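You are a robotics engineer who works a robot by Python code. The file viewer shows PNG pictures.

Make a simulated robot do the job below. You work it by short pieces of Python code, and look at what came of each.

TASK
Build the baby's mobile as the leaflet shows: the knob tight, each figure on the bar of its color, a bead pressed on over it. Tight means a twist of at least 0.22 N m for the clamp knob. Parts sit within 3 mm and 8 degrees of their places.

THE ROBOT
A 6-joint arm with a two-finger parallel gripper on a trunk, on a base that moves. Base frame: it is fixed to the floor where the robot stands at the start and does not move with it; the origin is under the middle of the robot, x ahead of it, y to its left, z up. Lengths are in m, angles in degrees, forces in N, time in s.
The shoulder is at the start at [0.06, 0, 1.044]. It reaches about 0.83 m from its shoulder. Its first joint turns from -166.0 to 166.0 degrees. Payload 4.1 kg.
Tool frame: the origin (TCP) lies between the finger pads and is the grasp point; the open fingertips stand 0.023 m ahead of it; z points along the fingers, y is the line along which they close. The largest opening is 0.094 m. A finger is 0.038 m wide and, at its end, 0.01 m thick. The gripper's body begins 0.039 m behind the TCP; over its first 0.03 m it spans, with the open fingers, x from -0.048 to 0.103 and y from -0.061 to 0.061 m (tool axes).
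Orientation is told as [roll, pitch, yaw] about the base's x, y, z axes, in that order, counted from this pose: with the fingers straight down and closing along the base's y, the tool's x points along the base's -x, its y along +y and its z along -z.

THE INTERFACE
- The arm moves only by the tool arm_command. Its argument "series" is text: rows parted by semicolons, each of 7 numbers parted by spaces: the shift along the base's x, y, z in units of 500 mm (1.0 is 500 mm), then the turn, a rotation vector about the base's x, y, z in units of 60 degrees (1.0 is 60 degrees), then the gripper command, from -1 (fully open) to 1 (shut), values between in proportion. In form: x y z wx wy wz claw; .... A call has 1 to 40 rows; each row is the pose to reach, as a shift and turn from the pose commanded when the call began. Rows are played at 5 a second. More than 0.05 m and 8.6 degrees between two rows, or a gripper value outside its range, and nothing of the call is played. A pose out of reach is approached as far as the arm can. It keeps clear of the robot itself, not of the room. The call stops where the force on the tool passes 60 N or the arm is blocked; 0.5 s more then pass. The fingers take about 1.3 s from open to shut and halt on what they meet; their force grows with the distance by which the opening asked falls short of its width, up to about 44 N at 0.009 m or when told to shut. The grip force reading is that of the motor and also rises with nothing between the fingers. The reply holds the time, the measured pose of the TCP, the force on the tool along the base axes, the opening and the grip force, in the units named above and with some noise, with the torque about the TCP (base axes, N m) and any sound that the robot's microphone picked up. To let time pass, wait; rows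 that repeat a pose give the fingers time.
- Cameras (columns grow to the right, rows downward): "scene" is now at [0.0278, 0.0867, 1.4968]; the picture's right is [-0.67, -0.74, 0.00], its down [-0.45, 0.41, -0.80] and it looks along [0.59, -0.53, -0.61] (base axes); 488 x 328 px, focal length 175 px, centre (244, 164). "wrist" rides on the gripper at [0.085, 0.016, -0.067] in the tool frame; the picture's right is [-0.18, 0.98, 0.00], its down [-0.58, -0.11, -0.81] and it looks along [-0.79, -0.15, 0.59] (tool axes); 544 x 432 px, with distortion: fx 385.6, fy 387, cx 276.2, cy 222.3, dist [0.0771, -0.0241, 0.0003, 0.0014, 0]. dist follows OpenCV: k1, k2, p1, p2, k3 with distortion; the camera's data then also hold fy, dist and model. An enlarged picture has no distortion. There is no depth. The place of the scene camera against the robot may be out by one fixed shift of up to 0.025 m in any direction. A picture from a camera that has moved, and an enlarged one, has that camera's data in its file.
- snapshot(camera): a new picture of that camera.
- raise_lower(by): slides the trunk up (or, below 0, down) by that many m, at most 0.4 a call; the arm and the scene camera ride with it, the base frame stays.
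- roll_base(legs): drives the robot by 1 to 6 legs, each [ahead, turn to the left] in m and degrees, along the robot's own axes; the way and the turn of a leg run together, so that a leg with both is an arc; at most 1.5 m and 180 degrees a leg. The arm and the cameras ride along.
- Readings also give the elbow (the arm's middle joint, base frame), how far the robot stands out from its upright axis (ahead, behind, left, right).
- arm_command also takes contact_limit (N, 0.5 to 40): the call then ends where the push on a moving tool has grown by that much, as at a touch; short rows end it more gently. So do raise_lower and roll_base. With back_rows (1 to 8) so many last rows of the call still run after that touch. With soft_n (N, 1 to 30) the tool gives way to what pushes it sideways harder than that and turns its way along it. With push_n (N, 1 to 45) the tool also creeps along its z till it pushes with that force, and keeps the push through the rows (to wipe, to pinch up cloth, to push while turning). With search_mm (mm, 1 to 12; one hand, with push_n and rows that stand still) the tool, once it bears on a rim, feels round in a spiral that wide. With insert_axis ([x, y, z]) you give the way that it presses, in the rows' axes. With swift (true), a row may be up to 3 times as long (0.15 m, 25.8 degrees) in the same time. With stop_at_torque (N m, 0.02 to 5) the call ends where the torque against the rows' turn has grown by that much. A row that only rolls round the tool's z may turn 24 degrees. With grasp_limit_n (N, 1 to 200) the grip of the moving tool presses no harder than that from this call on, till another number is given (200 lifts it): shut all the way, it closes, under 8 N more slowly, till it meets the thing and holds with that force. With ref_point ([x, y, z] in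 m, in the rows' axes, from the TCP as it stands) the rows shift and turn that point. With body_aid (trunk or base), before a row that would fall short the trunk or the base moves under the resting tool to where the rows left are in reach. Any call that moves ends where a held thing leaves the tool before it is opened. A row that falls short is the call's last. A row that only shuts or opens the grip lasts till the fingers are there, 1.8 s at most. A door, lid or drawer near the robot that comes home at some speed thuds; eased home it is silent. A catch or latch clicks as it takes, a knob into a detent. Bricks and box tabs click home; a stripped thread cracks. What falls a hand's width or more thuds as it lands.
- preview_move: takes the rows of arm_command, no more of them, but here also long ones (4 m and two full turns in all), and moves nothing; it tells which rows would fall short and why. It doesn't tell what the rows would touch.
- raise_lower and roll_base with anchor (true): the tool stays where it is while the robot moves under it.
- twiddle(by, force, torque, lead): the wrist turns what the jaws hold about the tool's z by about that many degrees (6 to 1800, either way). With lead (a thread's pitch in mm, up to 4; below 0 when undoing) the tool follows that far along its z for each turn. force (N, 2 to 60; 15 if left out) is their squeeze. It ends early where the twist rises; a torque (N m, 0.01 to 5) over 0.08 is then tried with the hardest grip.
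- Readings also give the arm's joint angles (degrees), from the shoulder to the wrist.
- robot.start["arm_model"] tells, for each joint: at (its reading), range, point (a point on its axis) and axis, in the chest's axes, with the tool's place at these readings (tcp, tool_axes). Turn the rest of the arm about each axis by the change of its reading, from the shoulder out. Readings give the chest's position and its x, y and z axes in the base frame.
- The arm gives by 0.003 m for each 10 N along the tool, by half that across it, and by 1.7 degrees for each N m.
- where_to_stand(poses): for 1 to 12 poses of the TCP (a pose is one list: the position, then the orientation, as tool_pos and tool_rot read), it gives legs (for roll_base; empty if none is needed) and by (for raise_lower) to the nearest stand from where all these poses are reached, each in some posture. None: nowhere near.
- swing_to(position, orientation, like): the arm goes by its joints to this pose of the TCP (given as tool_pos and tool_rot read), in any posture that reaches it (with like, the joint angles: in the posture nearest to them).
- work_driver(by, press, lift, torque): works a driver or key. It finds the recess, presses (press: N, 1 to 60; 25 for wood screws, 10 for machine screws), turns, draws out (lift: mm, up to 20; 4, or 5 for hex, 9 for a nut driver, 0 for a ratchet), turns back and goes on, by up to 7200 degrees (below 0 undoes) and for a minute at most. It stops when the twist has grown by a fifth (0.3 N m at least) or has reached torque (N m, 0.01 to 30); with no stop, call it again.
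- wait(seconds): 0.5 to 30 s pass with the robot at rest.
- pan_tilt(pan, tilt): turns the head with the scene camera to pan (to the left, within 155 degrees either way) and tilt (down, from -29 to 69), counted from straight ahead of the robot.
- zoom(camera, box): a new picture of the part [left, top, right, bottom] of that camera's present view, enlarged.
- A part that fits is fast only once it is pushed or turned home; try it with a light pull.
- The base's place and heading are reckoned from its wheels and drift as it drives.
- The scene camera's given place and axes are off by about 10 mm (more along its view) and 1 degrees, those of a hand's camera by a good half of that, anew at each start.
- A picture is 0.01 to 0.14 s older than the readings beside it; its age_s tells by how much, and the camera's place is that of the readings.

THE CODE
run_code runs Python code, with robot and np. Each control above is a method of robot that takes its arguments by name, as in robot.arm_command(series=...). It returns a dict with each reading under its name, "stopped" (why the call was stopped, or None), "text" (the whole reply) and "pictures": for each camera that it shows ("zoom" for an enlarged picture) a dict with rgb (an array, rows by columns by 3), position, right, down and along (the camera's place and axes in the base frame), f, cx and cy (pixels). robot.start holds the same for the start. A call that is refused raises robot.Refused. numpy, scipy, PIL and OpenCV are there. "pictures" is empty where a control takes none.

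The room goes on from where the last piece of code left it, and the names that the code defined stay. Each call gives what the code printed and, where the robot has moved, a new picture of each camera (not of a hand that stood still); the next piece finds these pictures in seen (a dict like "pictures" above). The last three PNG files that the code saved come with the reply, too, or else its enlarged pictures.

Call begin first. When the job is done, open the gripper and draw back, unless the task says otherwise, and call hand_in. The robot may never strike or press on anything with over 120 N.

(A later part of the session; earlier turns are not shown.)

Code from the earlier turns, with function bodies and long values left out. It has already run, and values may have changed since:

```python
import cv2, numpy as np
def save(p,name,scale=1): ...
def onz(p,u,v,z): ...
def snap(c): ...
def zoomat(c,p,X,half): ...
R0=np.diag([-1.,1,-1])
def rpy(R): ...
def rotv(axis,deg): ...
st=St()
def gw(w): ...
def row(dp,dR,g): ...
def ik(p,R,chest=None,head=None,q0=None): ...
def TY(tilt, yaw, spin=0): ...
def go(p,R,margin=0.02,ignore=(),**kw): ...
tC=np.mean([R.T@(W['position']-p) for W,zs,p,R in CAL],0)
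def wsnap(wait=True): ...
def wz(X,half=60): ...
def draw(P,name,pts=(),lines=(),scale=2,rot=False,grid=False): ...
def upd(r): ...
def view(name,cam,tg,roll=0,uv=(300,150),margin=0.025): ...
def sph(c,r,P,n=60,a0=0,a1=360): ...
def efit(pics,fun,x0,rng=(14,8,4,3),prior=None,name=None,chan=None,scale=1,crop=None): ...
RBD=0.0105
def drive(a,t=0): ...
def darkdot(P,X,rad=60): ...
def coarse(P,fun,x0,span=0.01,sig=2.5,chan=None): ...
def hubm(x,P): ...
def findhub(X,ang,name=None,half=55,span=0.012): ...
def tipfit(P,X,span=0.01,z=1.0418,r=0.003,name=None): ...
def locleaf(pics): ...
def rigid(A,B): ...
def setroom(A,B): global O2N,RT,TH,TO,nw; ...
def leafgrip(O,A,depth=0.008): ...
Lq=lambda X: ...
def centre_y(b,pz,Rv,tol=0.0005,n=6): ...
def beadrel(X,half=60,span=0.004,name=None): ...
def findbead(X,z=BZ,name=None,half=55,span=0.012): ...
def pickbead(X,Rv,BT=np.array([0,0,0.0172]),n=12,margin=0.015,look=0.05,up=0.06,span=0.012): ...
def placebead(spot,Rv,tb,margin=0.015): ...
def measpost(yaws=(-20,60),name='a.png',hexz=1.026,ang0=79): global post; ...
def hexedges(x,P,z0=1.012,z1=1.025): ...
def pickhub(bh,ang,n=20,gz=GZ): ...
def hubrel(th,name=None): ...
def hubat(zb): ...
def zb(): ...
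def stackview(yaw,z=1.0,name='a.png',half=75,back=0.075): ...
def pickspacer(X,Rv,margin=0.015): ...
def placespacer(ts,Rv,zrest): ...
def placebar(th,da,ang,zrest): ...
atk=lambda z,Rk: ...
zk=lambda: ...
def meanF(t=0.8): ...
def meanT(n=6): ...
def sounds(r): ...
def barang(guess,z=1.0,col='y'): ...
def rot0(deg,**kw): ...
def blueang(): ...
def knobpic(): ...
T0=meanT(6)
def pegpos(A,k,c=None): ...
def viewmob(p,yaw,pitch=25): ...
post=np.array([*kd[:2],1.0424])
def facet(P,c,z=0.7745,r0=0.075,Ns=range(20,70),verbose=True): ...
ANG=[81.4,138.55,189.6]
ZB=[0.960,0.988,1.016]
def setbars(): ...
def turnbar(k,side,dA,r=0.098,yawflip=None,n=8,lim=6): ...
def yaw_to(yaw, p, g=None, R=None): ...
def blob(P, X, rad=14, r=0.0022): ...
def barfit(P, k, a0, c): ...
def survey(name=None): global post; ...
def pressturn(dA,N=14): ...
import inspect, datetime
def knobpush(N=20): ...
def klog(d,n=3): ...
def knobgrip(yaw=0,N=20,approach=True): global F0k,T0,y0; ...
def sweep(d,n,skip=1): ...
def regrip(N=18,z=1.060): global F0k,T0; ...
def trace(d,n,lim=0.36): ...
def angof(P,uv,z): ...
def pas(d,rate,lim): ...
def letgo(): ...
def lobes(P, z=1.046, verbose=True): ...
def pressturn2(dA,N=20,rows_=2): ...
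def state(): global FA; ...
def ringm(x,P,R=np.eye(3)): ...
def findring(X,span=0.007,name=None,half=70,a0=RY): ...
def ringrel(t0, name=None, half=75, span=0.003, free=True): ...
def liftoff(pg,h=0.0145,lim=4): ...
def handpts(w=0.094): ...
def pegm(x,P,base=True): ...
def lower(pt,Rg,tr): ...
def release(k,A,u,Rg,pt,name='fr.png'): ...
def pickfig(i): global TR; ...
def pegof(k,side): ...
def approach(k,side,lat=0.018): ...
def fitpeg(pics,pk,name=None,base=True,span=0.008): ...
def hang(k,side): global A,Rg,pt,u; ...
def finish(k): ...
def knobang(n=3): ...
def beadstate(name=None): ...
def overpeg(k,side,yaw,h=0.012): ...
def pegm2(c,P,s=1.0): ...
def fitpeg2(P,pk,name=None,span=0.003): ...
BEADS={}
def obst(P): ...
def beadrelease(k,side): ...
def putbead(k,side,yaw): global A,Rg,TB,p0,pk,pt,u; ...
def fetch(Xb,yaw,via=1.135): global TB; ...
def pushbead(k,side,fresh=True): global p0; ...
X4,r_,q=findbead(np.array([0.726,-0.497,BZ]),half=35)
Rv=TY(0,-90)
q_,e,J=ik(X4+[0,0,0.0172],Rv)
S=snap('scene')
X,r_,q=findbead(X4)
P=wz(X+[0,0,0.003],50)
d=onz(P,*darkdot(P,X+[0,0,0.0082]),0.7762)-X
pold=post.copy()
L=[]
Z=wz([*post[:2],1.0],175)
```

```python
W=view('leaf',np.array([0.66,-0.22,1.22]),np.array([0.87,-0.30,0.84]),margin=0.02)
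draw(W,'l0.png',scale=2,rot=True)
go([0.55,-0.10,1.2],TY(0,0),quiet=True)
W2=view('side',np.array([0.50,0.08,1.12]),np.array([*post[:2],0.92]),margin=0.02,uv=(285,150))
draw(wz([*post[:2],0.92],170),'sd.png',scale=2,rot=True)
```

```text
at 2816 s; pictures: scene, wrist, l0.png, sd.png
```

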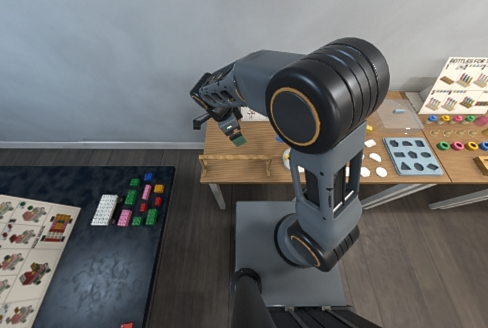

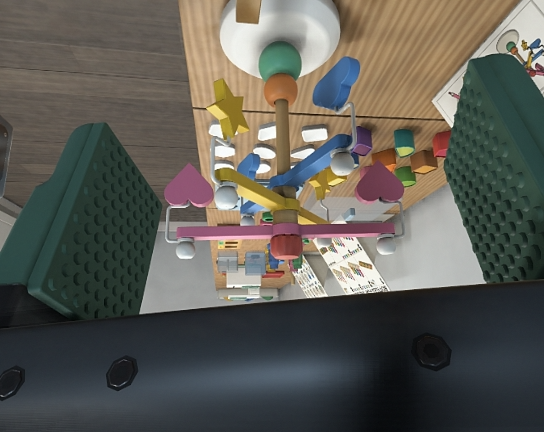

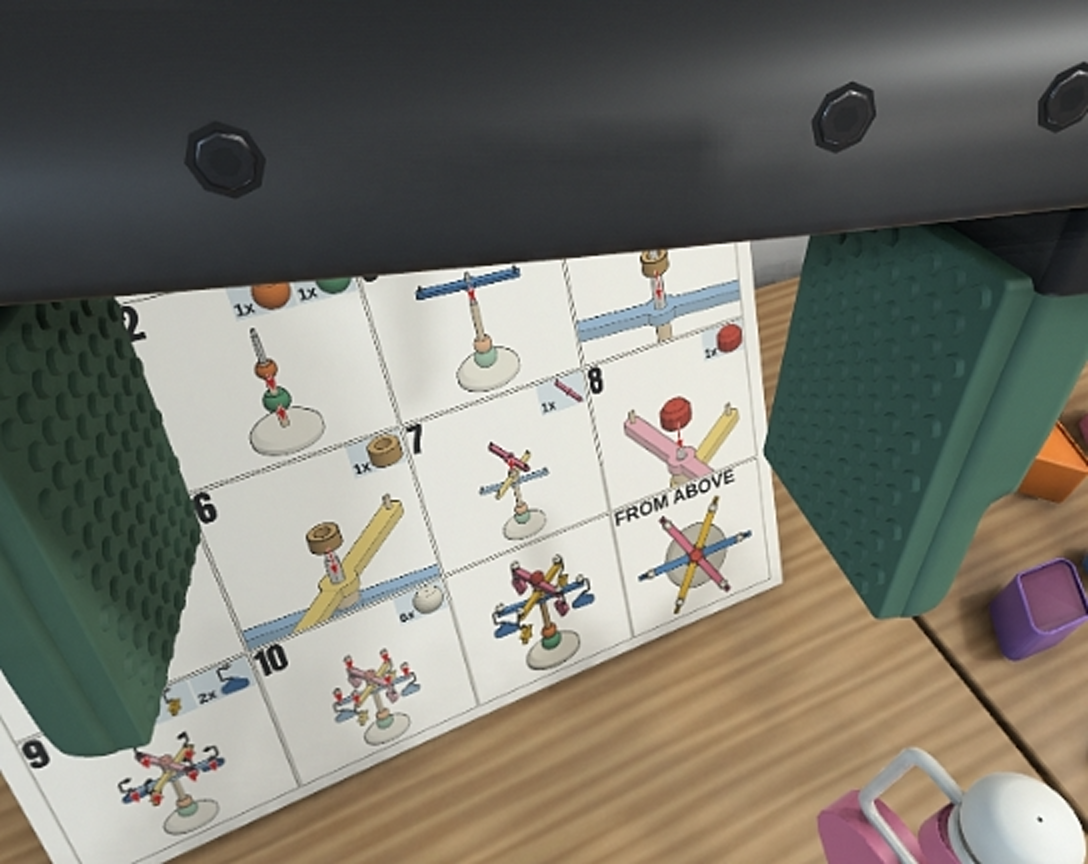

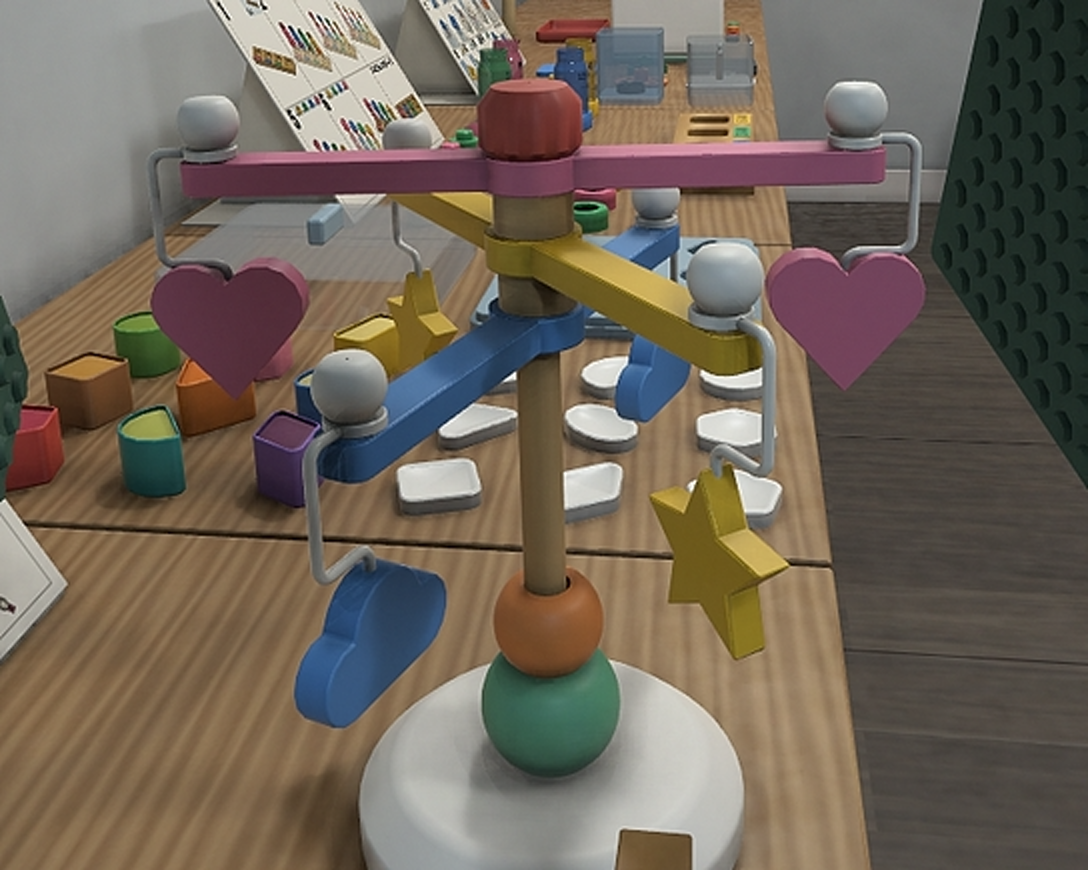

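```python
go([0.50,-0.05,1.2],TY(0,0),quiet=True,margin=0.01); go([0.50,-0.30,1.2],TY(0,0),quiet=True)
knobgrip(-16,N=20); y1=rpy(st.R)[2]; y0=y1
for i in range(16):
    t=klog(-1 if i<4 else -0.5,1)
    if t>0.5 or st.p[2]<1.0535: break
print('hold',(meanT(2)-T0).round(2)); ys=rpy(st.R)[2]
for i in range(4):
    r=rot0(0.5); t=r['wrist_torque'][2]-T0[2]; print('ease %.1f %.2f'%(rpy(st.R)[2]-ys,t))
    if t<0.2: break
r=upd(robot.arm_command(series='; '.join([row([0,0,0],[0,0,4.0],1)]*2),stop_at_torque=0.42))
print('back to %.1f'%(rpy(st.R)[2]-ys),r['stopped'],(np.array(r['wrist_torque'])-T0).round(2),sounds(r),st.p[2])
```

```text
dot [ 0.547  -0.3418  1.0516]
[-0.26  0.68  0.33]
gripped 0.0337 [-0.009  0.017  0.009] [-0.4 -0.2  0.1]
push [ 0.5481 -0.3421  1.0575] [-2.8, 0.3, 21.7]
-0.7  Tz 0.052  z 1.0574 Fz 18.0 []
-2.0  Tz 0.043  z 1.0568 Fz 15.6 []
-2.8  Tz 0.073  z 1.0570 Fz 17.9 []
-3.8  Tz 0.043  z 1.0573 Fz 17.7 []
-4.3  Tz 0.063  z 1.0569 Fz 18.5 []
-4.9  Tz 0.043  z 1.0565 Fz 18.0 []
-5.4  Tz 0.063  z 1.0570 Fz 18.4 []
-5.7  Tz 0.083  z 1.0572 Fz 18.0 []
-6.3  Tz 0.103  z 1.0570 Fz 18.4 []
-6.6  Tz 0.103  z 1.0572 Fz 18.6 []
-7.3  Tz 0.063  z 1.0569 Fz 18.7 []
-7.6  Tz 0.142  z 1.0571 Fz 18.6 []
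-8.0  Tz 0.323  z 1.0568 Fz 18.7 []
-8.3  Tz 0.362  z 1.0568 Fz 18.2 []
-8.7  Tz 0.412  z 1.0568 Fz 18.2 []
-9.2  Tz 0.482  z 1.0564 Fz 18.6 []
hold [0.04 0.06 0.49]
ease 0.0 0.23
ease 0.1 0.03
back to 4.0 None [-0.01  0.05 -0.1 ] [] 1.0569768394591297
at 2862 s; pictures: scene, wrist, 3521_zoom.png
```

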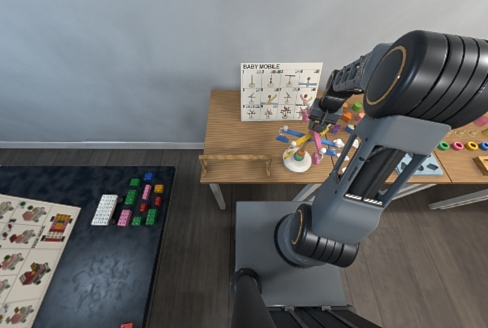

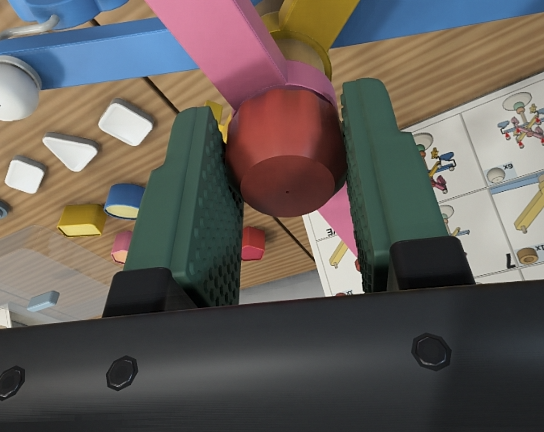

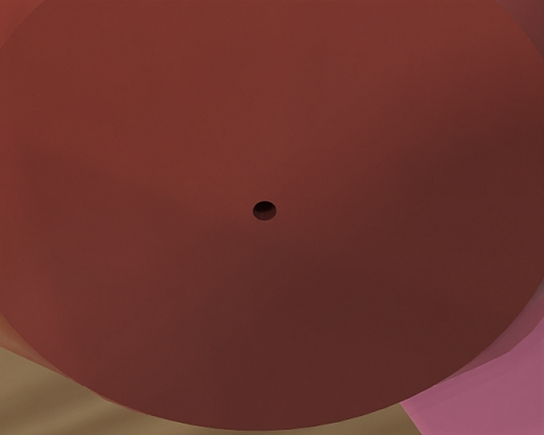

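```python
letgo(); state(); print(knobang()[0])
```

```text
post [ 0.5479 -0.3415] bars [67.02, 120.05, 179.09] as blue [67.  60.  59.1] facet 6.25 0.055
FA -1.25 rel hex [ 0.8 -6.2 -7.2] knob from stop 0.4 (8.6, 0.15, 164)
[(8.5, 0.14, 164), (8.5, 0.14, 166), (8.6, 0.14, 166)]
at 2871 s; pictures: scene, wrist, 3594_zoom.png, 3597_zoom.png, 3600_zoom.png
```

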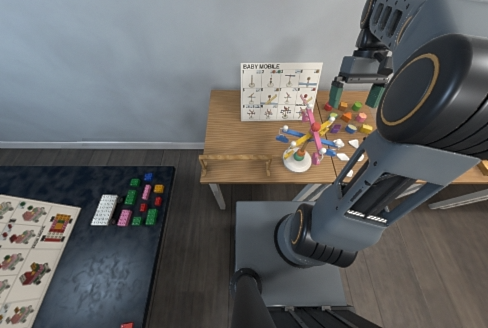

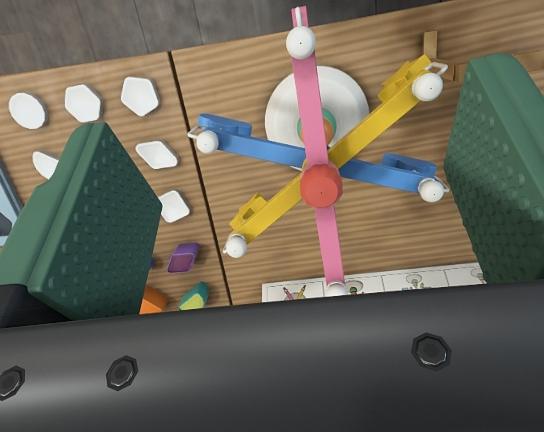

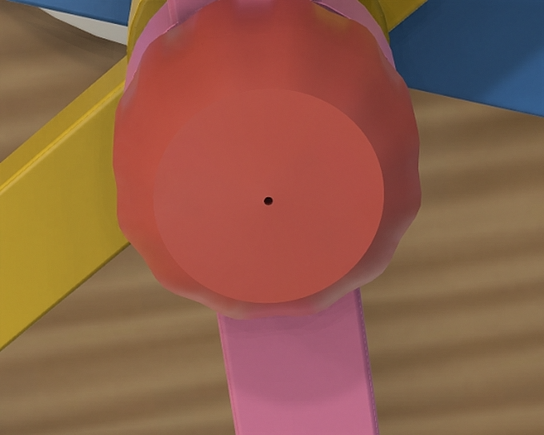

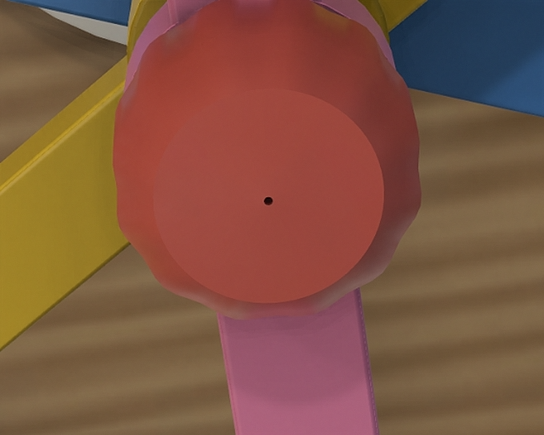

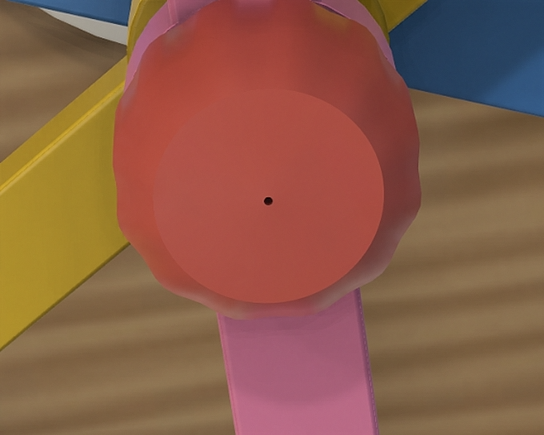

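```python
knobgrip(-21,N=15); y1=rpy(st.R)[2]
def toang(a):
    d=a-(rpy(st.R)[2]-y1)
    if abs(d)>0.3: rot0(d)
    upd(robot.wait(seconds=2.0))
for lim in (0.34,0.29,0.25,0.22):
    toang(4.2); s=pas(-4.0,10,lim)
    if st.p[2]<1.0535: break
    if s: break
```

```text
dot [ 0.5471 -0.3412  1.0516]
[ 0.4   0.25 -0.28]
gripped 0.0338 [-0.01  -0.01  -0.006] [-0.   3.1  0. ]
push [ 0.5462 -0.3412  1.0586] [-1.2, 0.3, 13.5]
rate 10 lim 0.34 before 0.01 from 4.1 to 0.3 free after 0.09 Fz 13.9 1.0583 []
rate 10 lim 0.29 before -0.04 from 3.9 to 2.8 STOP after -0.08 Fz -0.3 1.0585 []
at 2903 s; pictures: scene, wrist, 3606_zoom.png
```

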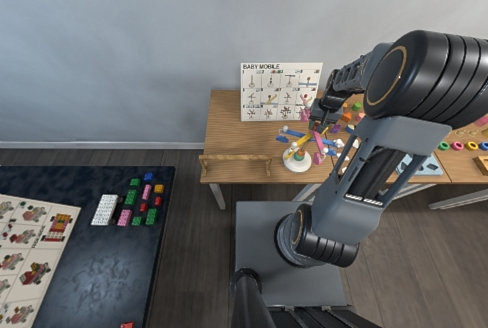

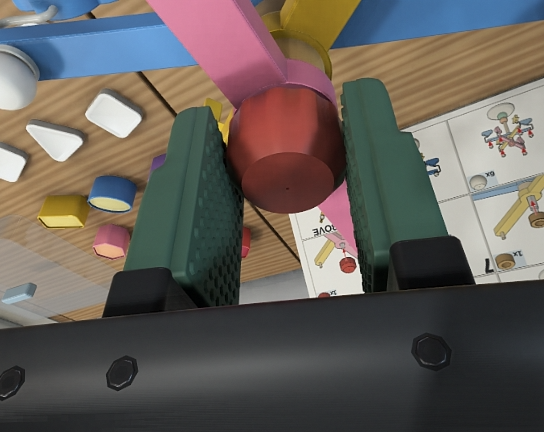

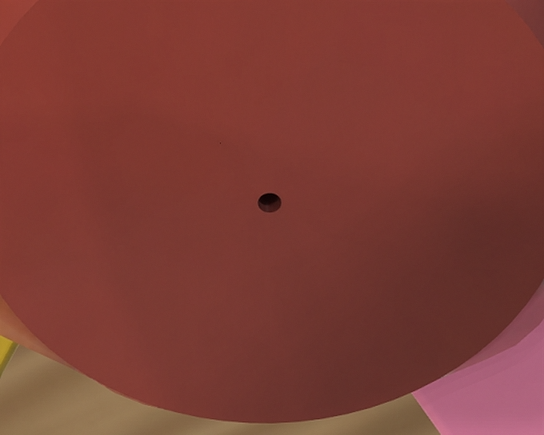

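```python
letgo(); state(); print(knobang()[0])
viewmob([0.47,-0.345,1.28],-2,28)
L=[]
for k in range(3):
    for s in range(2):
        A,u,pk=pegof(k,s); z=ZB[k]+0.014; c=np.array([*pk[:2],z]); L.append(np.array([c+0.009*u,c+0.0197*u,c+0.0197*u-[0,0,0.04]]))
Z=wz([*post[:2],1.0],175); draw(Z,'sv.png',lines=L,scale=2)
```

```text
post [ 0.5475 -0.3424] bars [68.1, 122.56, 182.57] as blue [68.1 62.6 62.6] facet 6.51 0.054
FA -0.99 rel hex [ 1.6 -3.9 -3.9] knob from stop 2.5 (11.0, 0.14, 146)
[(11.0, 0.16, 144), (11.1, 0.16, 145), (11.2, 0.16, 147)]
at 2913 s; pictures: scene, wrist, sv.png
```

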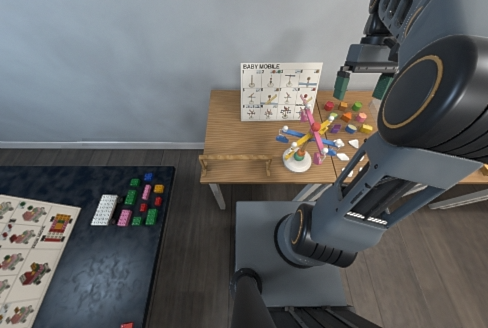

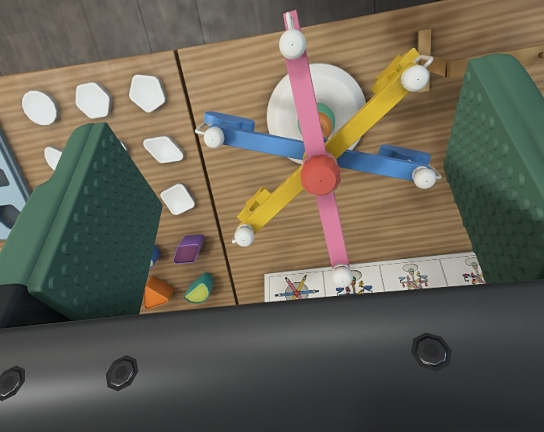

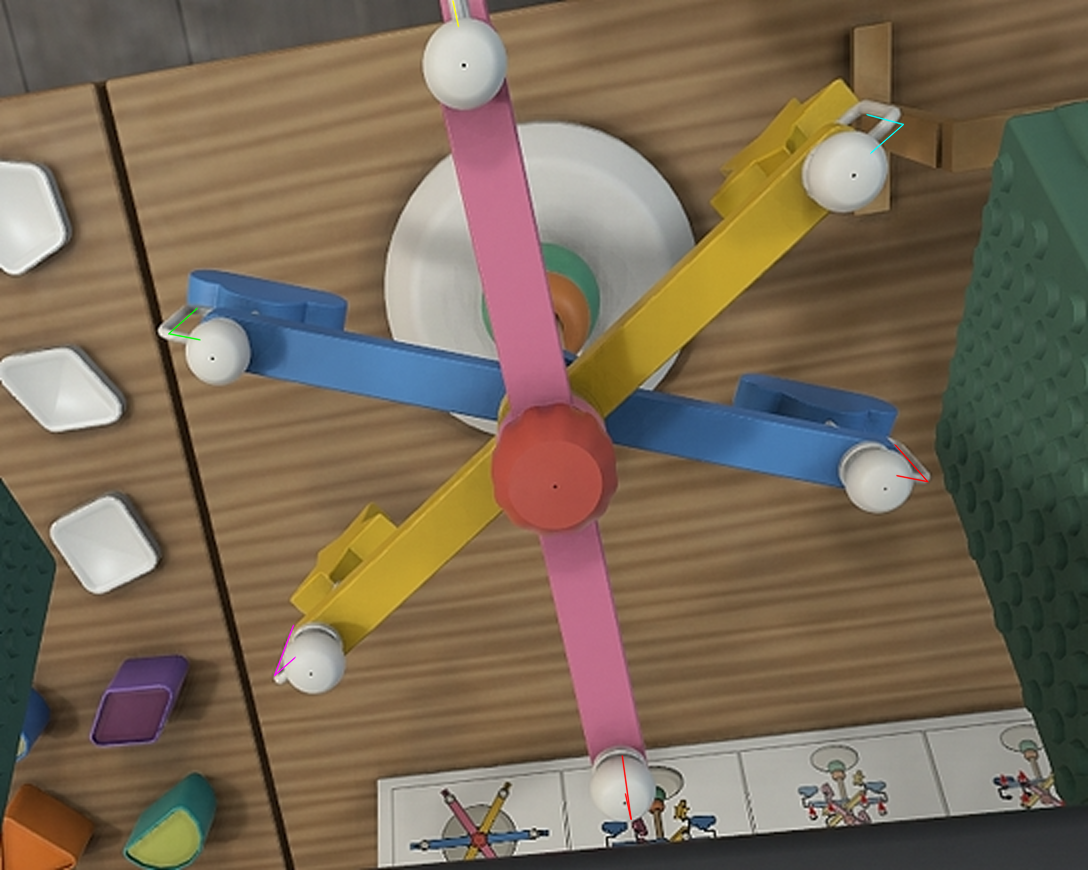

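```python
ims=[]
for k,s in ((0,0),(1,0),(2,0),(0,1),(1,1),(2,1)):
    A,u,pk=pegof(k,s); z=ZB[k]+0.014; c=np.array([*pk[:2],z]); v=np.cross([0,0,1],u)
    Rl=rotv([0,0,1],-5)@rotv([0,1,0],38)@R0; cam=c+0.016*u; cam[2]=1.20; p=cam-Rl@tC
    go(p,Rl,quiet=True,margin=0.012); wsnap(); P=wz(c+0.008*u,48)
    fb=lambda x,P:[sph([x[0],x[1],z+0.0105],RBD,P)]
    b,qb=efit([P],fb,coarse(P,fb,c[:2],0.004),rng=(8,5,3,3)); dot=onz(P,*darkdot(P,[*b,z+0.0187],40),z+0.0187)
    def fw(x,P):
        Rz=rotv([0,0,1],A+x[2]); o=np.array([x[0],x[1],z]); t=np.linspace(-0.0042,0.0026,20)[:,None]
        return [o+t*Rz[:,0]+sg*0.00185*Rz[:,1] for sg in (1,-1)]
    best=None
    for dl in np.arange(-0.003,0.0031,0.001):
        o=np.r_[b,0]+0.016*u+dl*v; x,q=efit([P],fw,[o[0],o[1],0],rng=(10,6,4,3),prior=[0.002,0.002,10])
        if best is None or q>best[1]: best=(x,q)
    x,q=best; lat=(np.r_[x[:2]-b,0]@v)*1000
    print(k,s,'hook angle %.1f, sideways at 16 mm %.1f mm, q %.2f | bead r %.4f dot off'%(x[2],lat,q,np.linalg.norm(b-post[:2])),((dot[:2]-b)*1000).round(1),qb)
    ims.append(draw(P,None,lines=fw(x,P)+fb(b,P),scale=1))
save(np.vstack([np.hstack(ims[:3]),np.hstack(ims[3:])]),'all.png')
```

```text
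0 0 hook angle 0.3, sideways at 16 mm 2.3 mm, q 0.88 | bead r 0.1100 dot off [-0.  0.] 1.0
1 0 hook angle 1.3, sideways at 16 mm -0.0 mm, q 1.00 | bead r 0.1103 dot off [-0.  0.] 1.0
2 0 hook angle 0.1, sideways at 16 mm -0.6 mm, q 1.00 | bead r 0.1096 dot off [-0.1 -0. ] 1.0
0 1 hook angle -0.3, sideways at 16 mm -3.2 mm, q 0.91 | bead r 0.1097 dot off [-0. -0.] 0.93
Traceback (most recent call last):
  File "code206", line 6, in <module>
    go(p,Rl,quiet=True,margin=0.012); wsnap(); P=wz(c+0.008*u,48)
    ~~^^^^^^^^^^^^^^^^^^^^^^^^^^^^^^
  File "code23", line 45, in go
    if min(m.values())<margin or E>0.004: raise Exception('path: %s ik %s q %s'%(m,E,q))
                                          ^^^^^^^^^^^^^^^^^^^^^^^^^^^^^^^^^^^^^^^^^^^^^^
Exception: path: {'table': 0.305, 'wall': 0.311, 'board': 0.253, 'plate': 0.345, 'gusset': 0.258, 'post': 0.07, 'foot': 0.283, 'rack': 0.291, 'figs': 8.94, 'bars': 0.043} ik 0.0116 q [ 21.   66.7   0.   31.7 -13.2 115.  -21.3]
at 2921 s; pictures: scene, wrist, 3667_zoom.png, 3671_zoom.png, 3675_zoom.png
```

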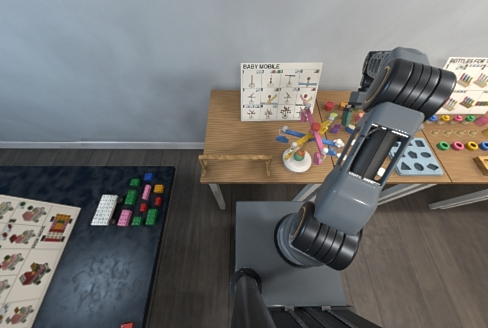

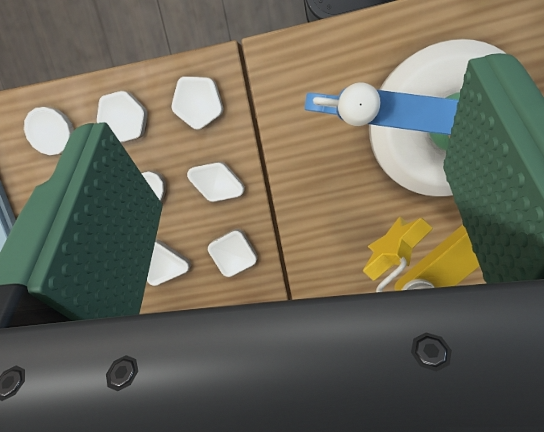

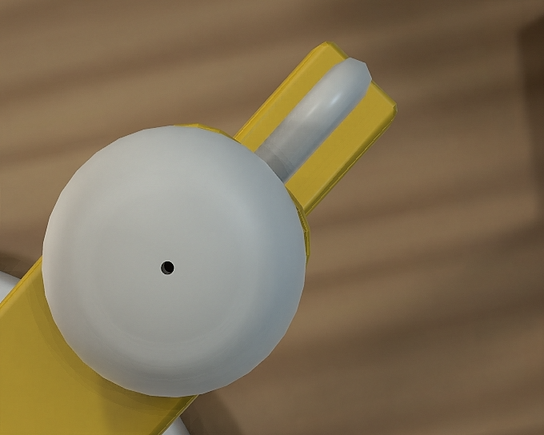

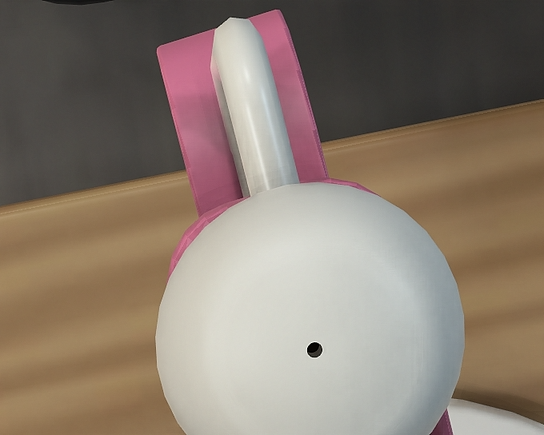

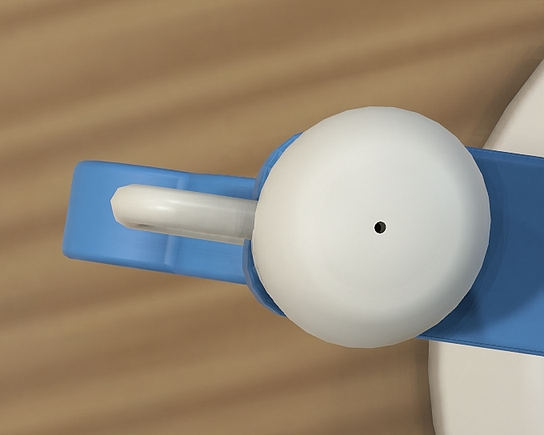

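```python
ims=[]
for k,s in ((1,1),(2,1)):
    A,u,pk=pegof(k,s); z=ZB[k]+0.014; c=np.array([*pk[:2],z]); v=np.cross([0,0,1],u)
    Rl=rotv([0,0,1],A if k==2 else -45)@rotv([0,1,0],24)@R0; cam=c-0.012*u; cam[2]=1.19; p=cam-Rl@tC
    go(p,Rl,quiet=True,margin=0.012); wsnap(); P=wz(c+0.008*u,48)
    fb=lambda x,P:[sph([x[0],x[1],z+0.0105],RBD,P)]
    b,qb=efit([P],fb,coarse(P,fb,c[:2],0.004),rng=(8,5,3,3)); dot=onz(P,*darkdot(P,[*b,z+0.0187],40),z+0.0187)
    o=np.r_[b,z]; L=[np.array([o+0.011*u+sg*0.00185*v,o+0.021*u+sg*0.00185*v]) for sg in (1,-1)]
    print(k,s,np.linalg.norm(b-post[:2]).round(4),((dot[:2]-b)*1000).round(1),qb)
    ims.append(draw(P,None,lines=L+fb(b,P),scale=1))
save(np.hstack(ims),'all.png')
```

```text
1 1 0.1093 [-0. -0.] 1.0
2 1 0.1096 [ 0. -0.] 0.89
at 2926 s; pictures: scene, wrist, all.png
```

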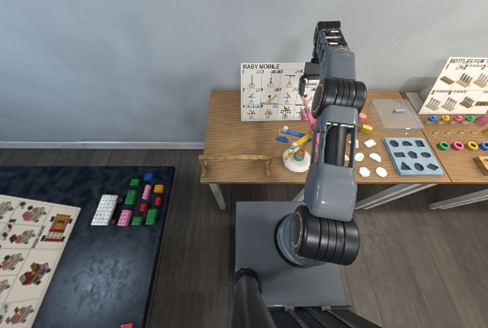

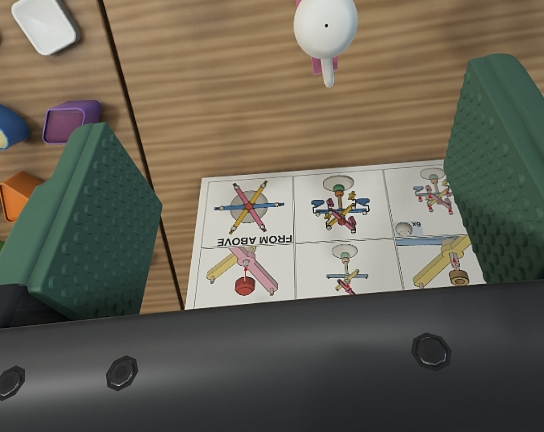

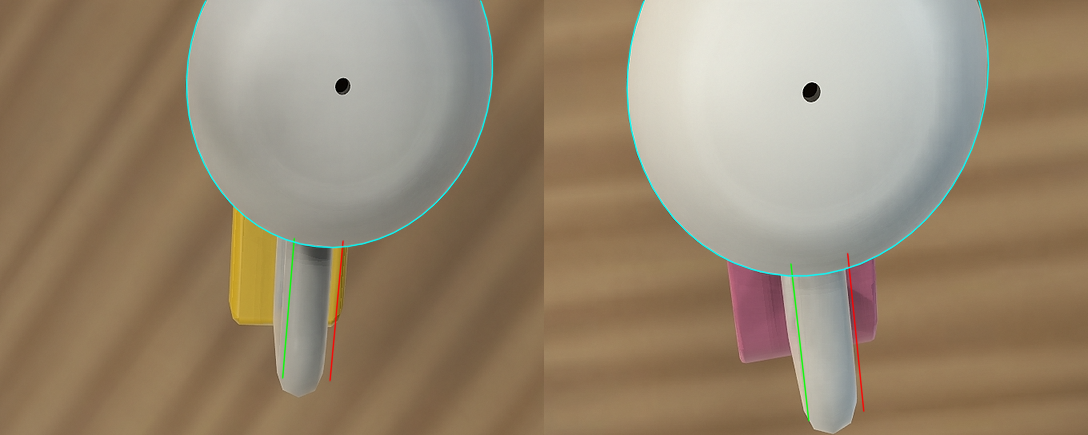

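```python
go([st.c[0]-0.05,st.c[1],1.26],st.cR,quiet=True,margin=0.012,g=-1); go([0.45,-0.05,1.27],TY(0,10),quiet=True); go([0.40,0.08,1.27],TY(0,30),quiet=True)
drive(-0.10,0); r=upd(robot.wait(seconds=3)); print(r['width'],sounds(r))
S=snap('scene'); draw(zoomat('scene',S,[0.6,-0.25,0.88],85),'final.png',scale=2)
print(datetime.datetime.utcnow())
```

```text
Traceback (most recent call last):
  File "code208", line 2, in <module>
    go([st.c[0]-0.05,st.c[1],1.26],st.cR,quiet=True,margin=0.012,g=-1); go([0.45,-0.05,1.27],TY(0,10),quiet=True); go([0.40,0.08,1.27],TY(0,30),quiet=True)
    ~~^^^^^^^^^^^^^^^^^^^^^^^^^^^^^^^^^^^^^^^^^^^^^^^^^^^^^^^^^^^^^^^^
  File "code23", line 45, in go
    if min(m.values())<margin or E>0.004: raise Exception('path: %s ik %s q %s'%(m,E,q))
                                          ^^^^^^^^^^^^^^^^^^^^^^^^^^^^^^^^^^^^^^^^^^^^^^
Exception: path: {'table': 0.326, 'wall': 0.295, 'board': 0.239, 'plate': 0.341, 'gusset': 0.24, 'post': 0.125, 'foot': 0.312, 'rack': 0.276, 'figs': 8.94, 'bars': 0.054} ik 0.0084 q [ 10.8  43.3   0.   42.8  -7.4 115.  -18.2]
at 2926 s; pictures: none, as the robot has not moved
```

```python
go([st.c[0]-0.02,st.c[1],1.20],TY(0,0),quiet=True,margin=0.012,g=-1); go([0.47,-0.10,1.22],TY(0,10),quiet=True); go([0.40,0.08,1.22],TY(0,30),quiet=True)
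drive(-0.10,0); r=upd(robot.wait(seconds=3)); print(r['width'],sounds(r))
S=snap('scene'); draw(zoomat('scene',S,[0.6,-0.25,0.88],85),'final.png',scale=2)
```

```text
drive None 2933.6 [-0.0106, -0.1993, -3.0] [-0.0091, -0.1989, 1.1582] -2.95
0.0941 []
at 2937 s; pictures: scene, wrist, final.png
```

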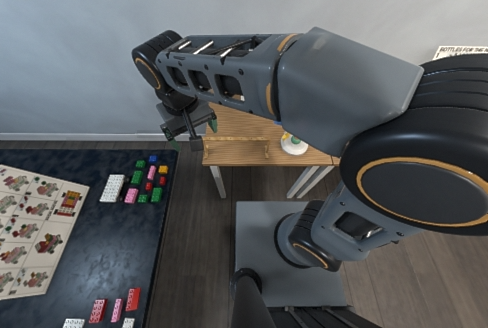

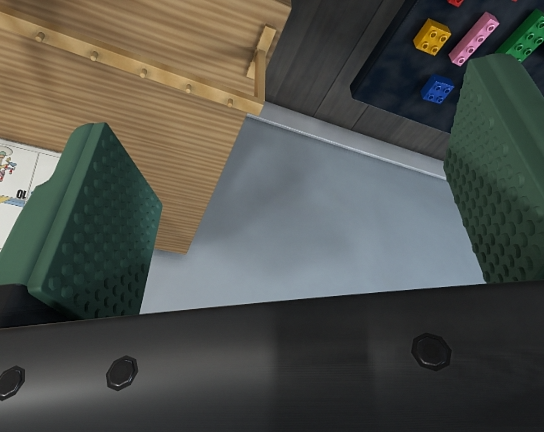

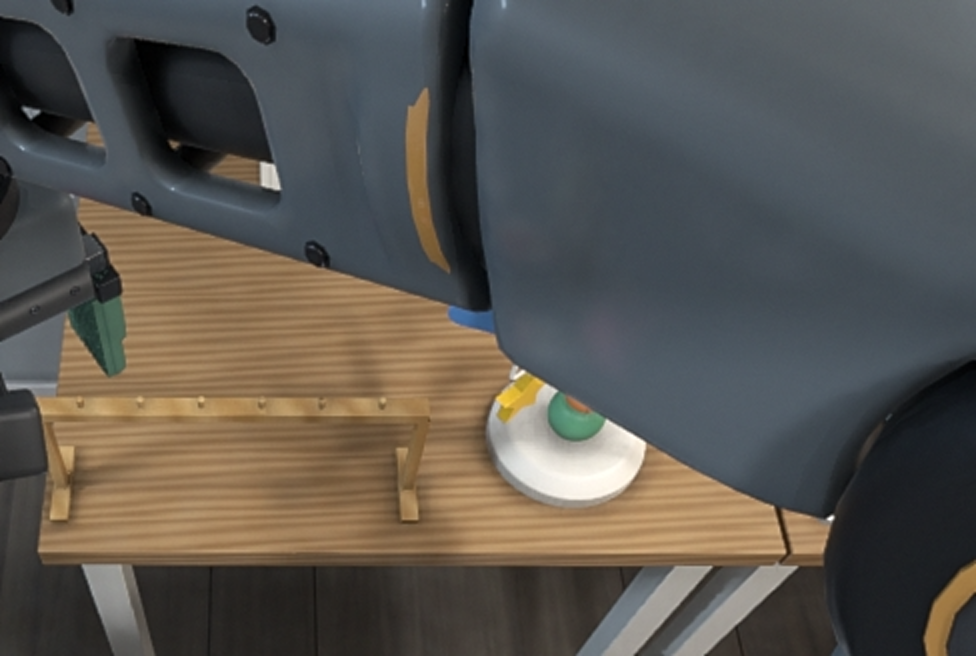

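```python
go([0.22,0.22,1.22],TY(0,55),quiet=True); go([0.10,0.28,1.22],TY(0,75),quiet=True)
r=upd(robot.wait(seconds=2)); S=snap('scene'); draw(zoomat('scene',S,[0.6,-0.25,0.9],75),'final.png',scale=2)
```

```text
at 2942 s; pictures: scene, wrist, final.png
```

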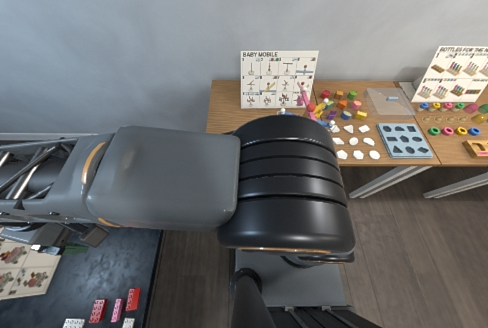

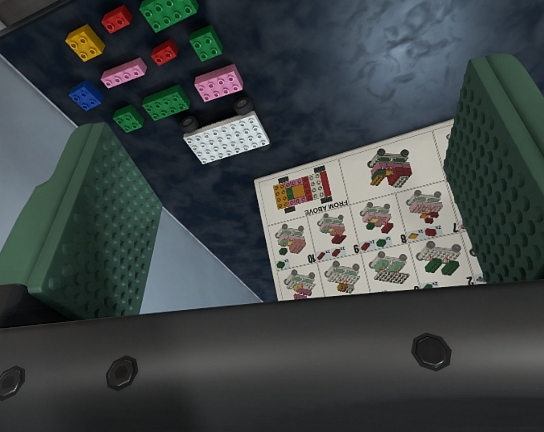

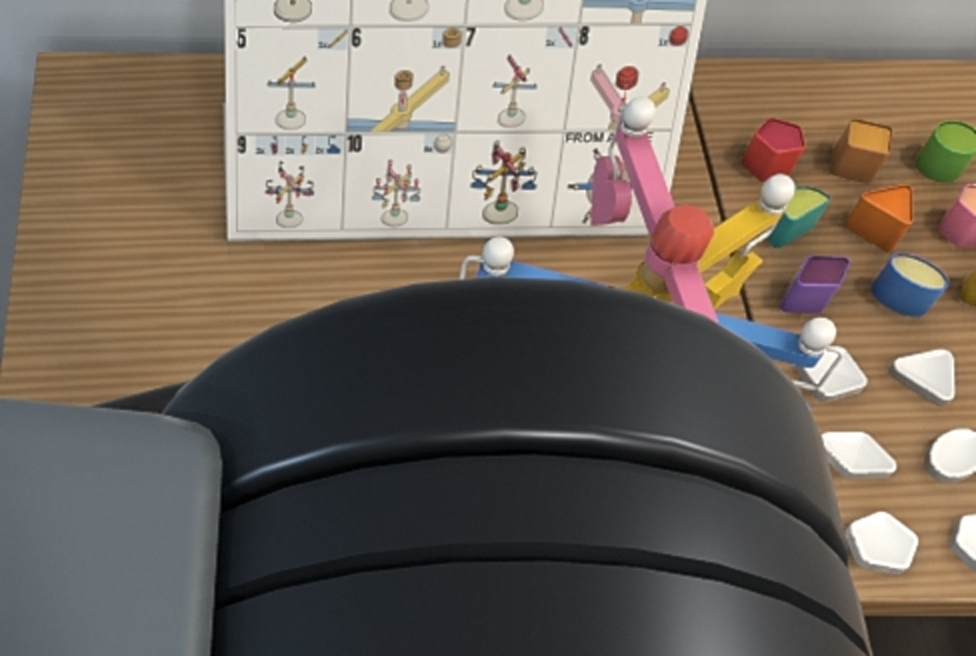

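```python
go([0.25,0.18,1.25],TY(0,50),quiet=True); go([0.40,-0.10,1.25],TY(0,10),quiet=True); go([0.36,-0.42,1.25],TY(0,-30),quiet=True); go([0.22,-0.60,1.25],TY(0,-60),quiet=True)
r=upd(robot.wait(seconds=2)); S=snap('scene'); draw(zoomat('scene',S,[0.6,-0.25,0.9],70),'final.png',scale=2); print(r['width'],r['tool_pos'])
```

```text
0.0941 [0.2221, -0.603, 1.2511]
at 2953 s; pictures: scene, wrist, final.png
```

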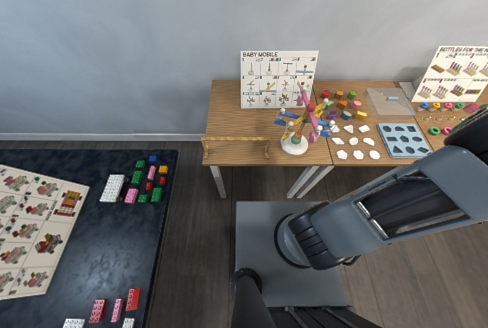

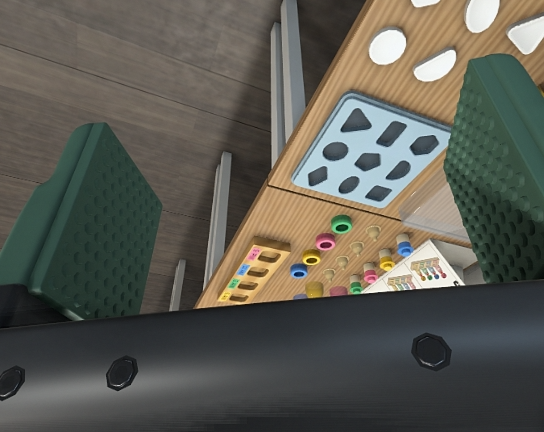

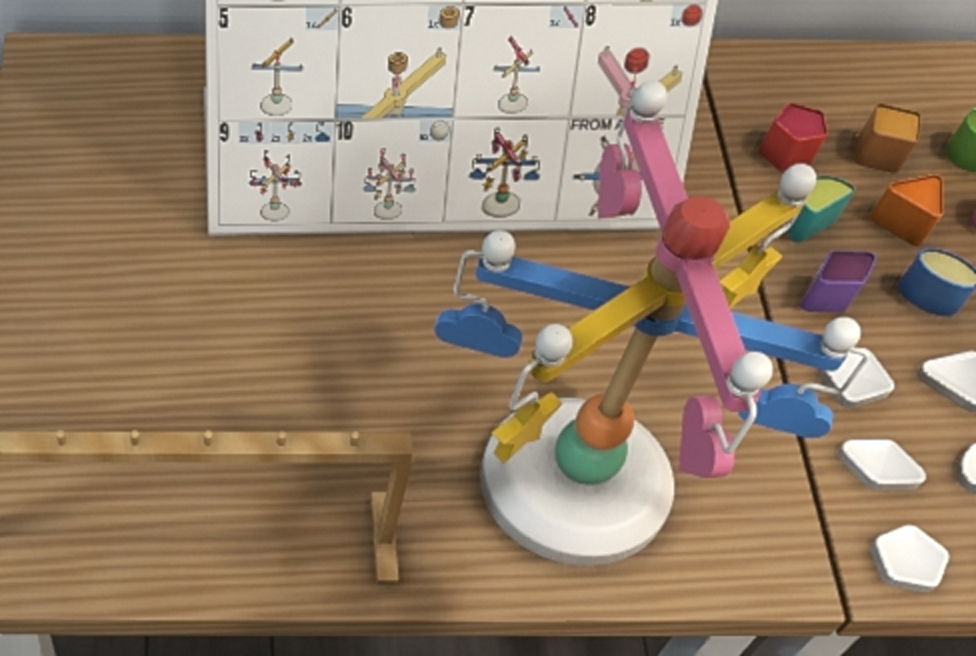

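Request:
hand_in()

```text
Handed in.
```

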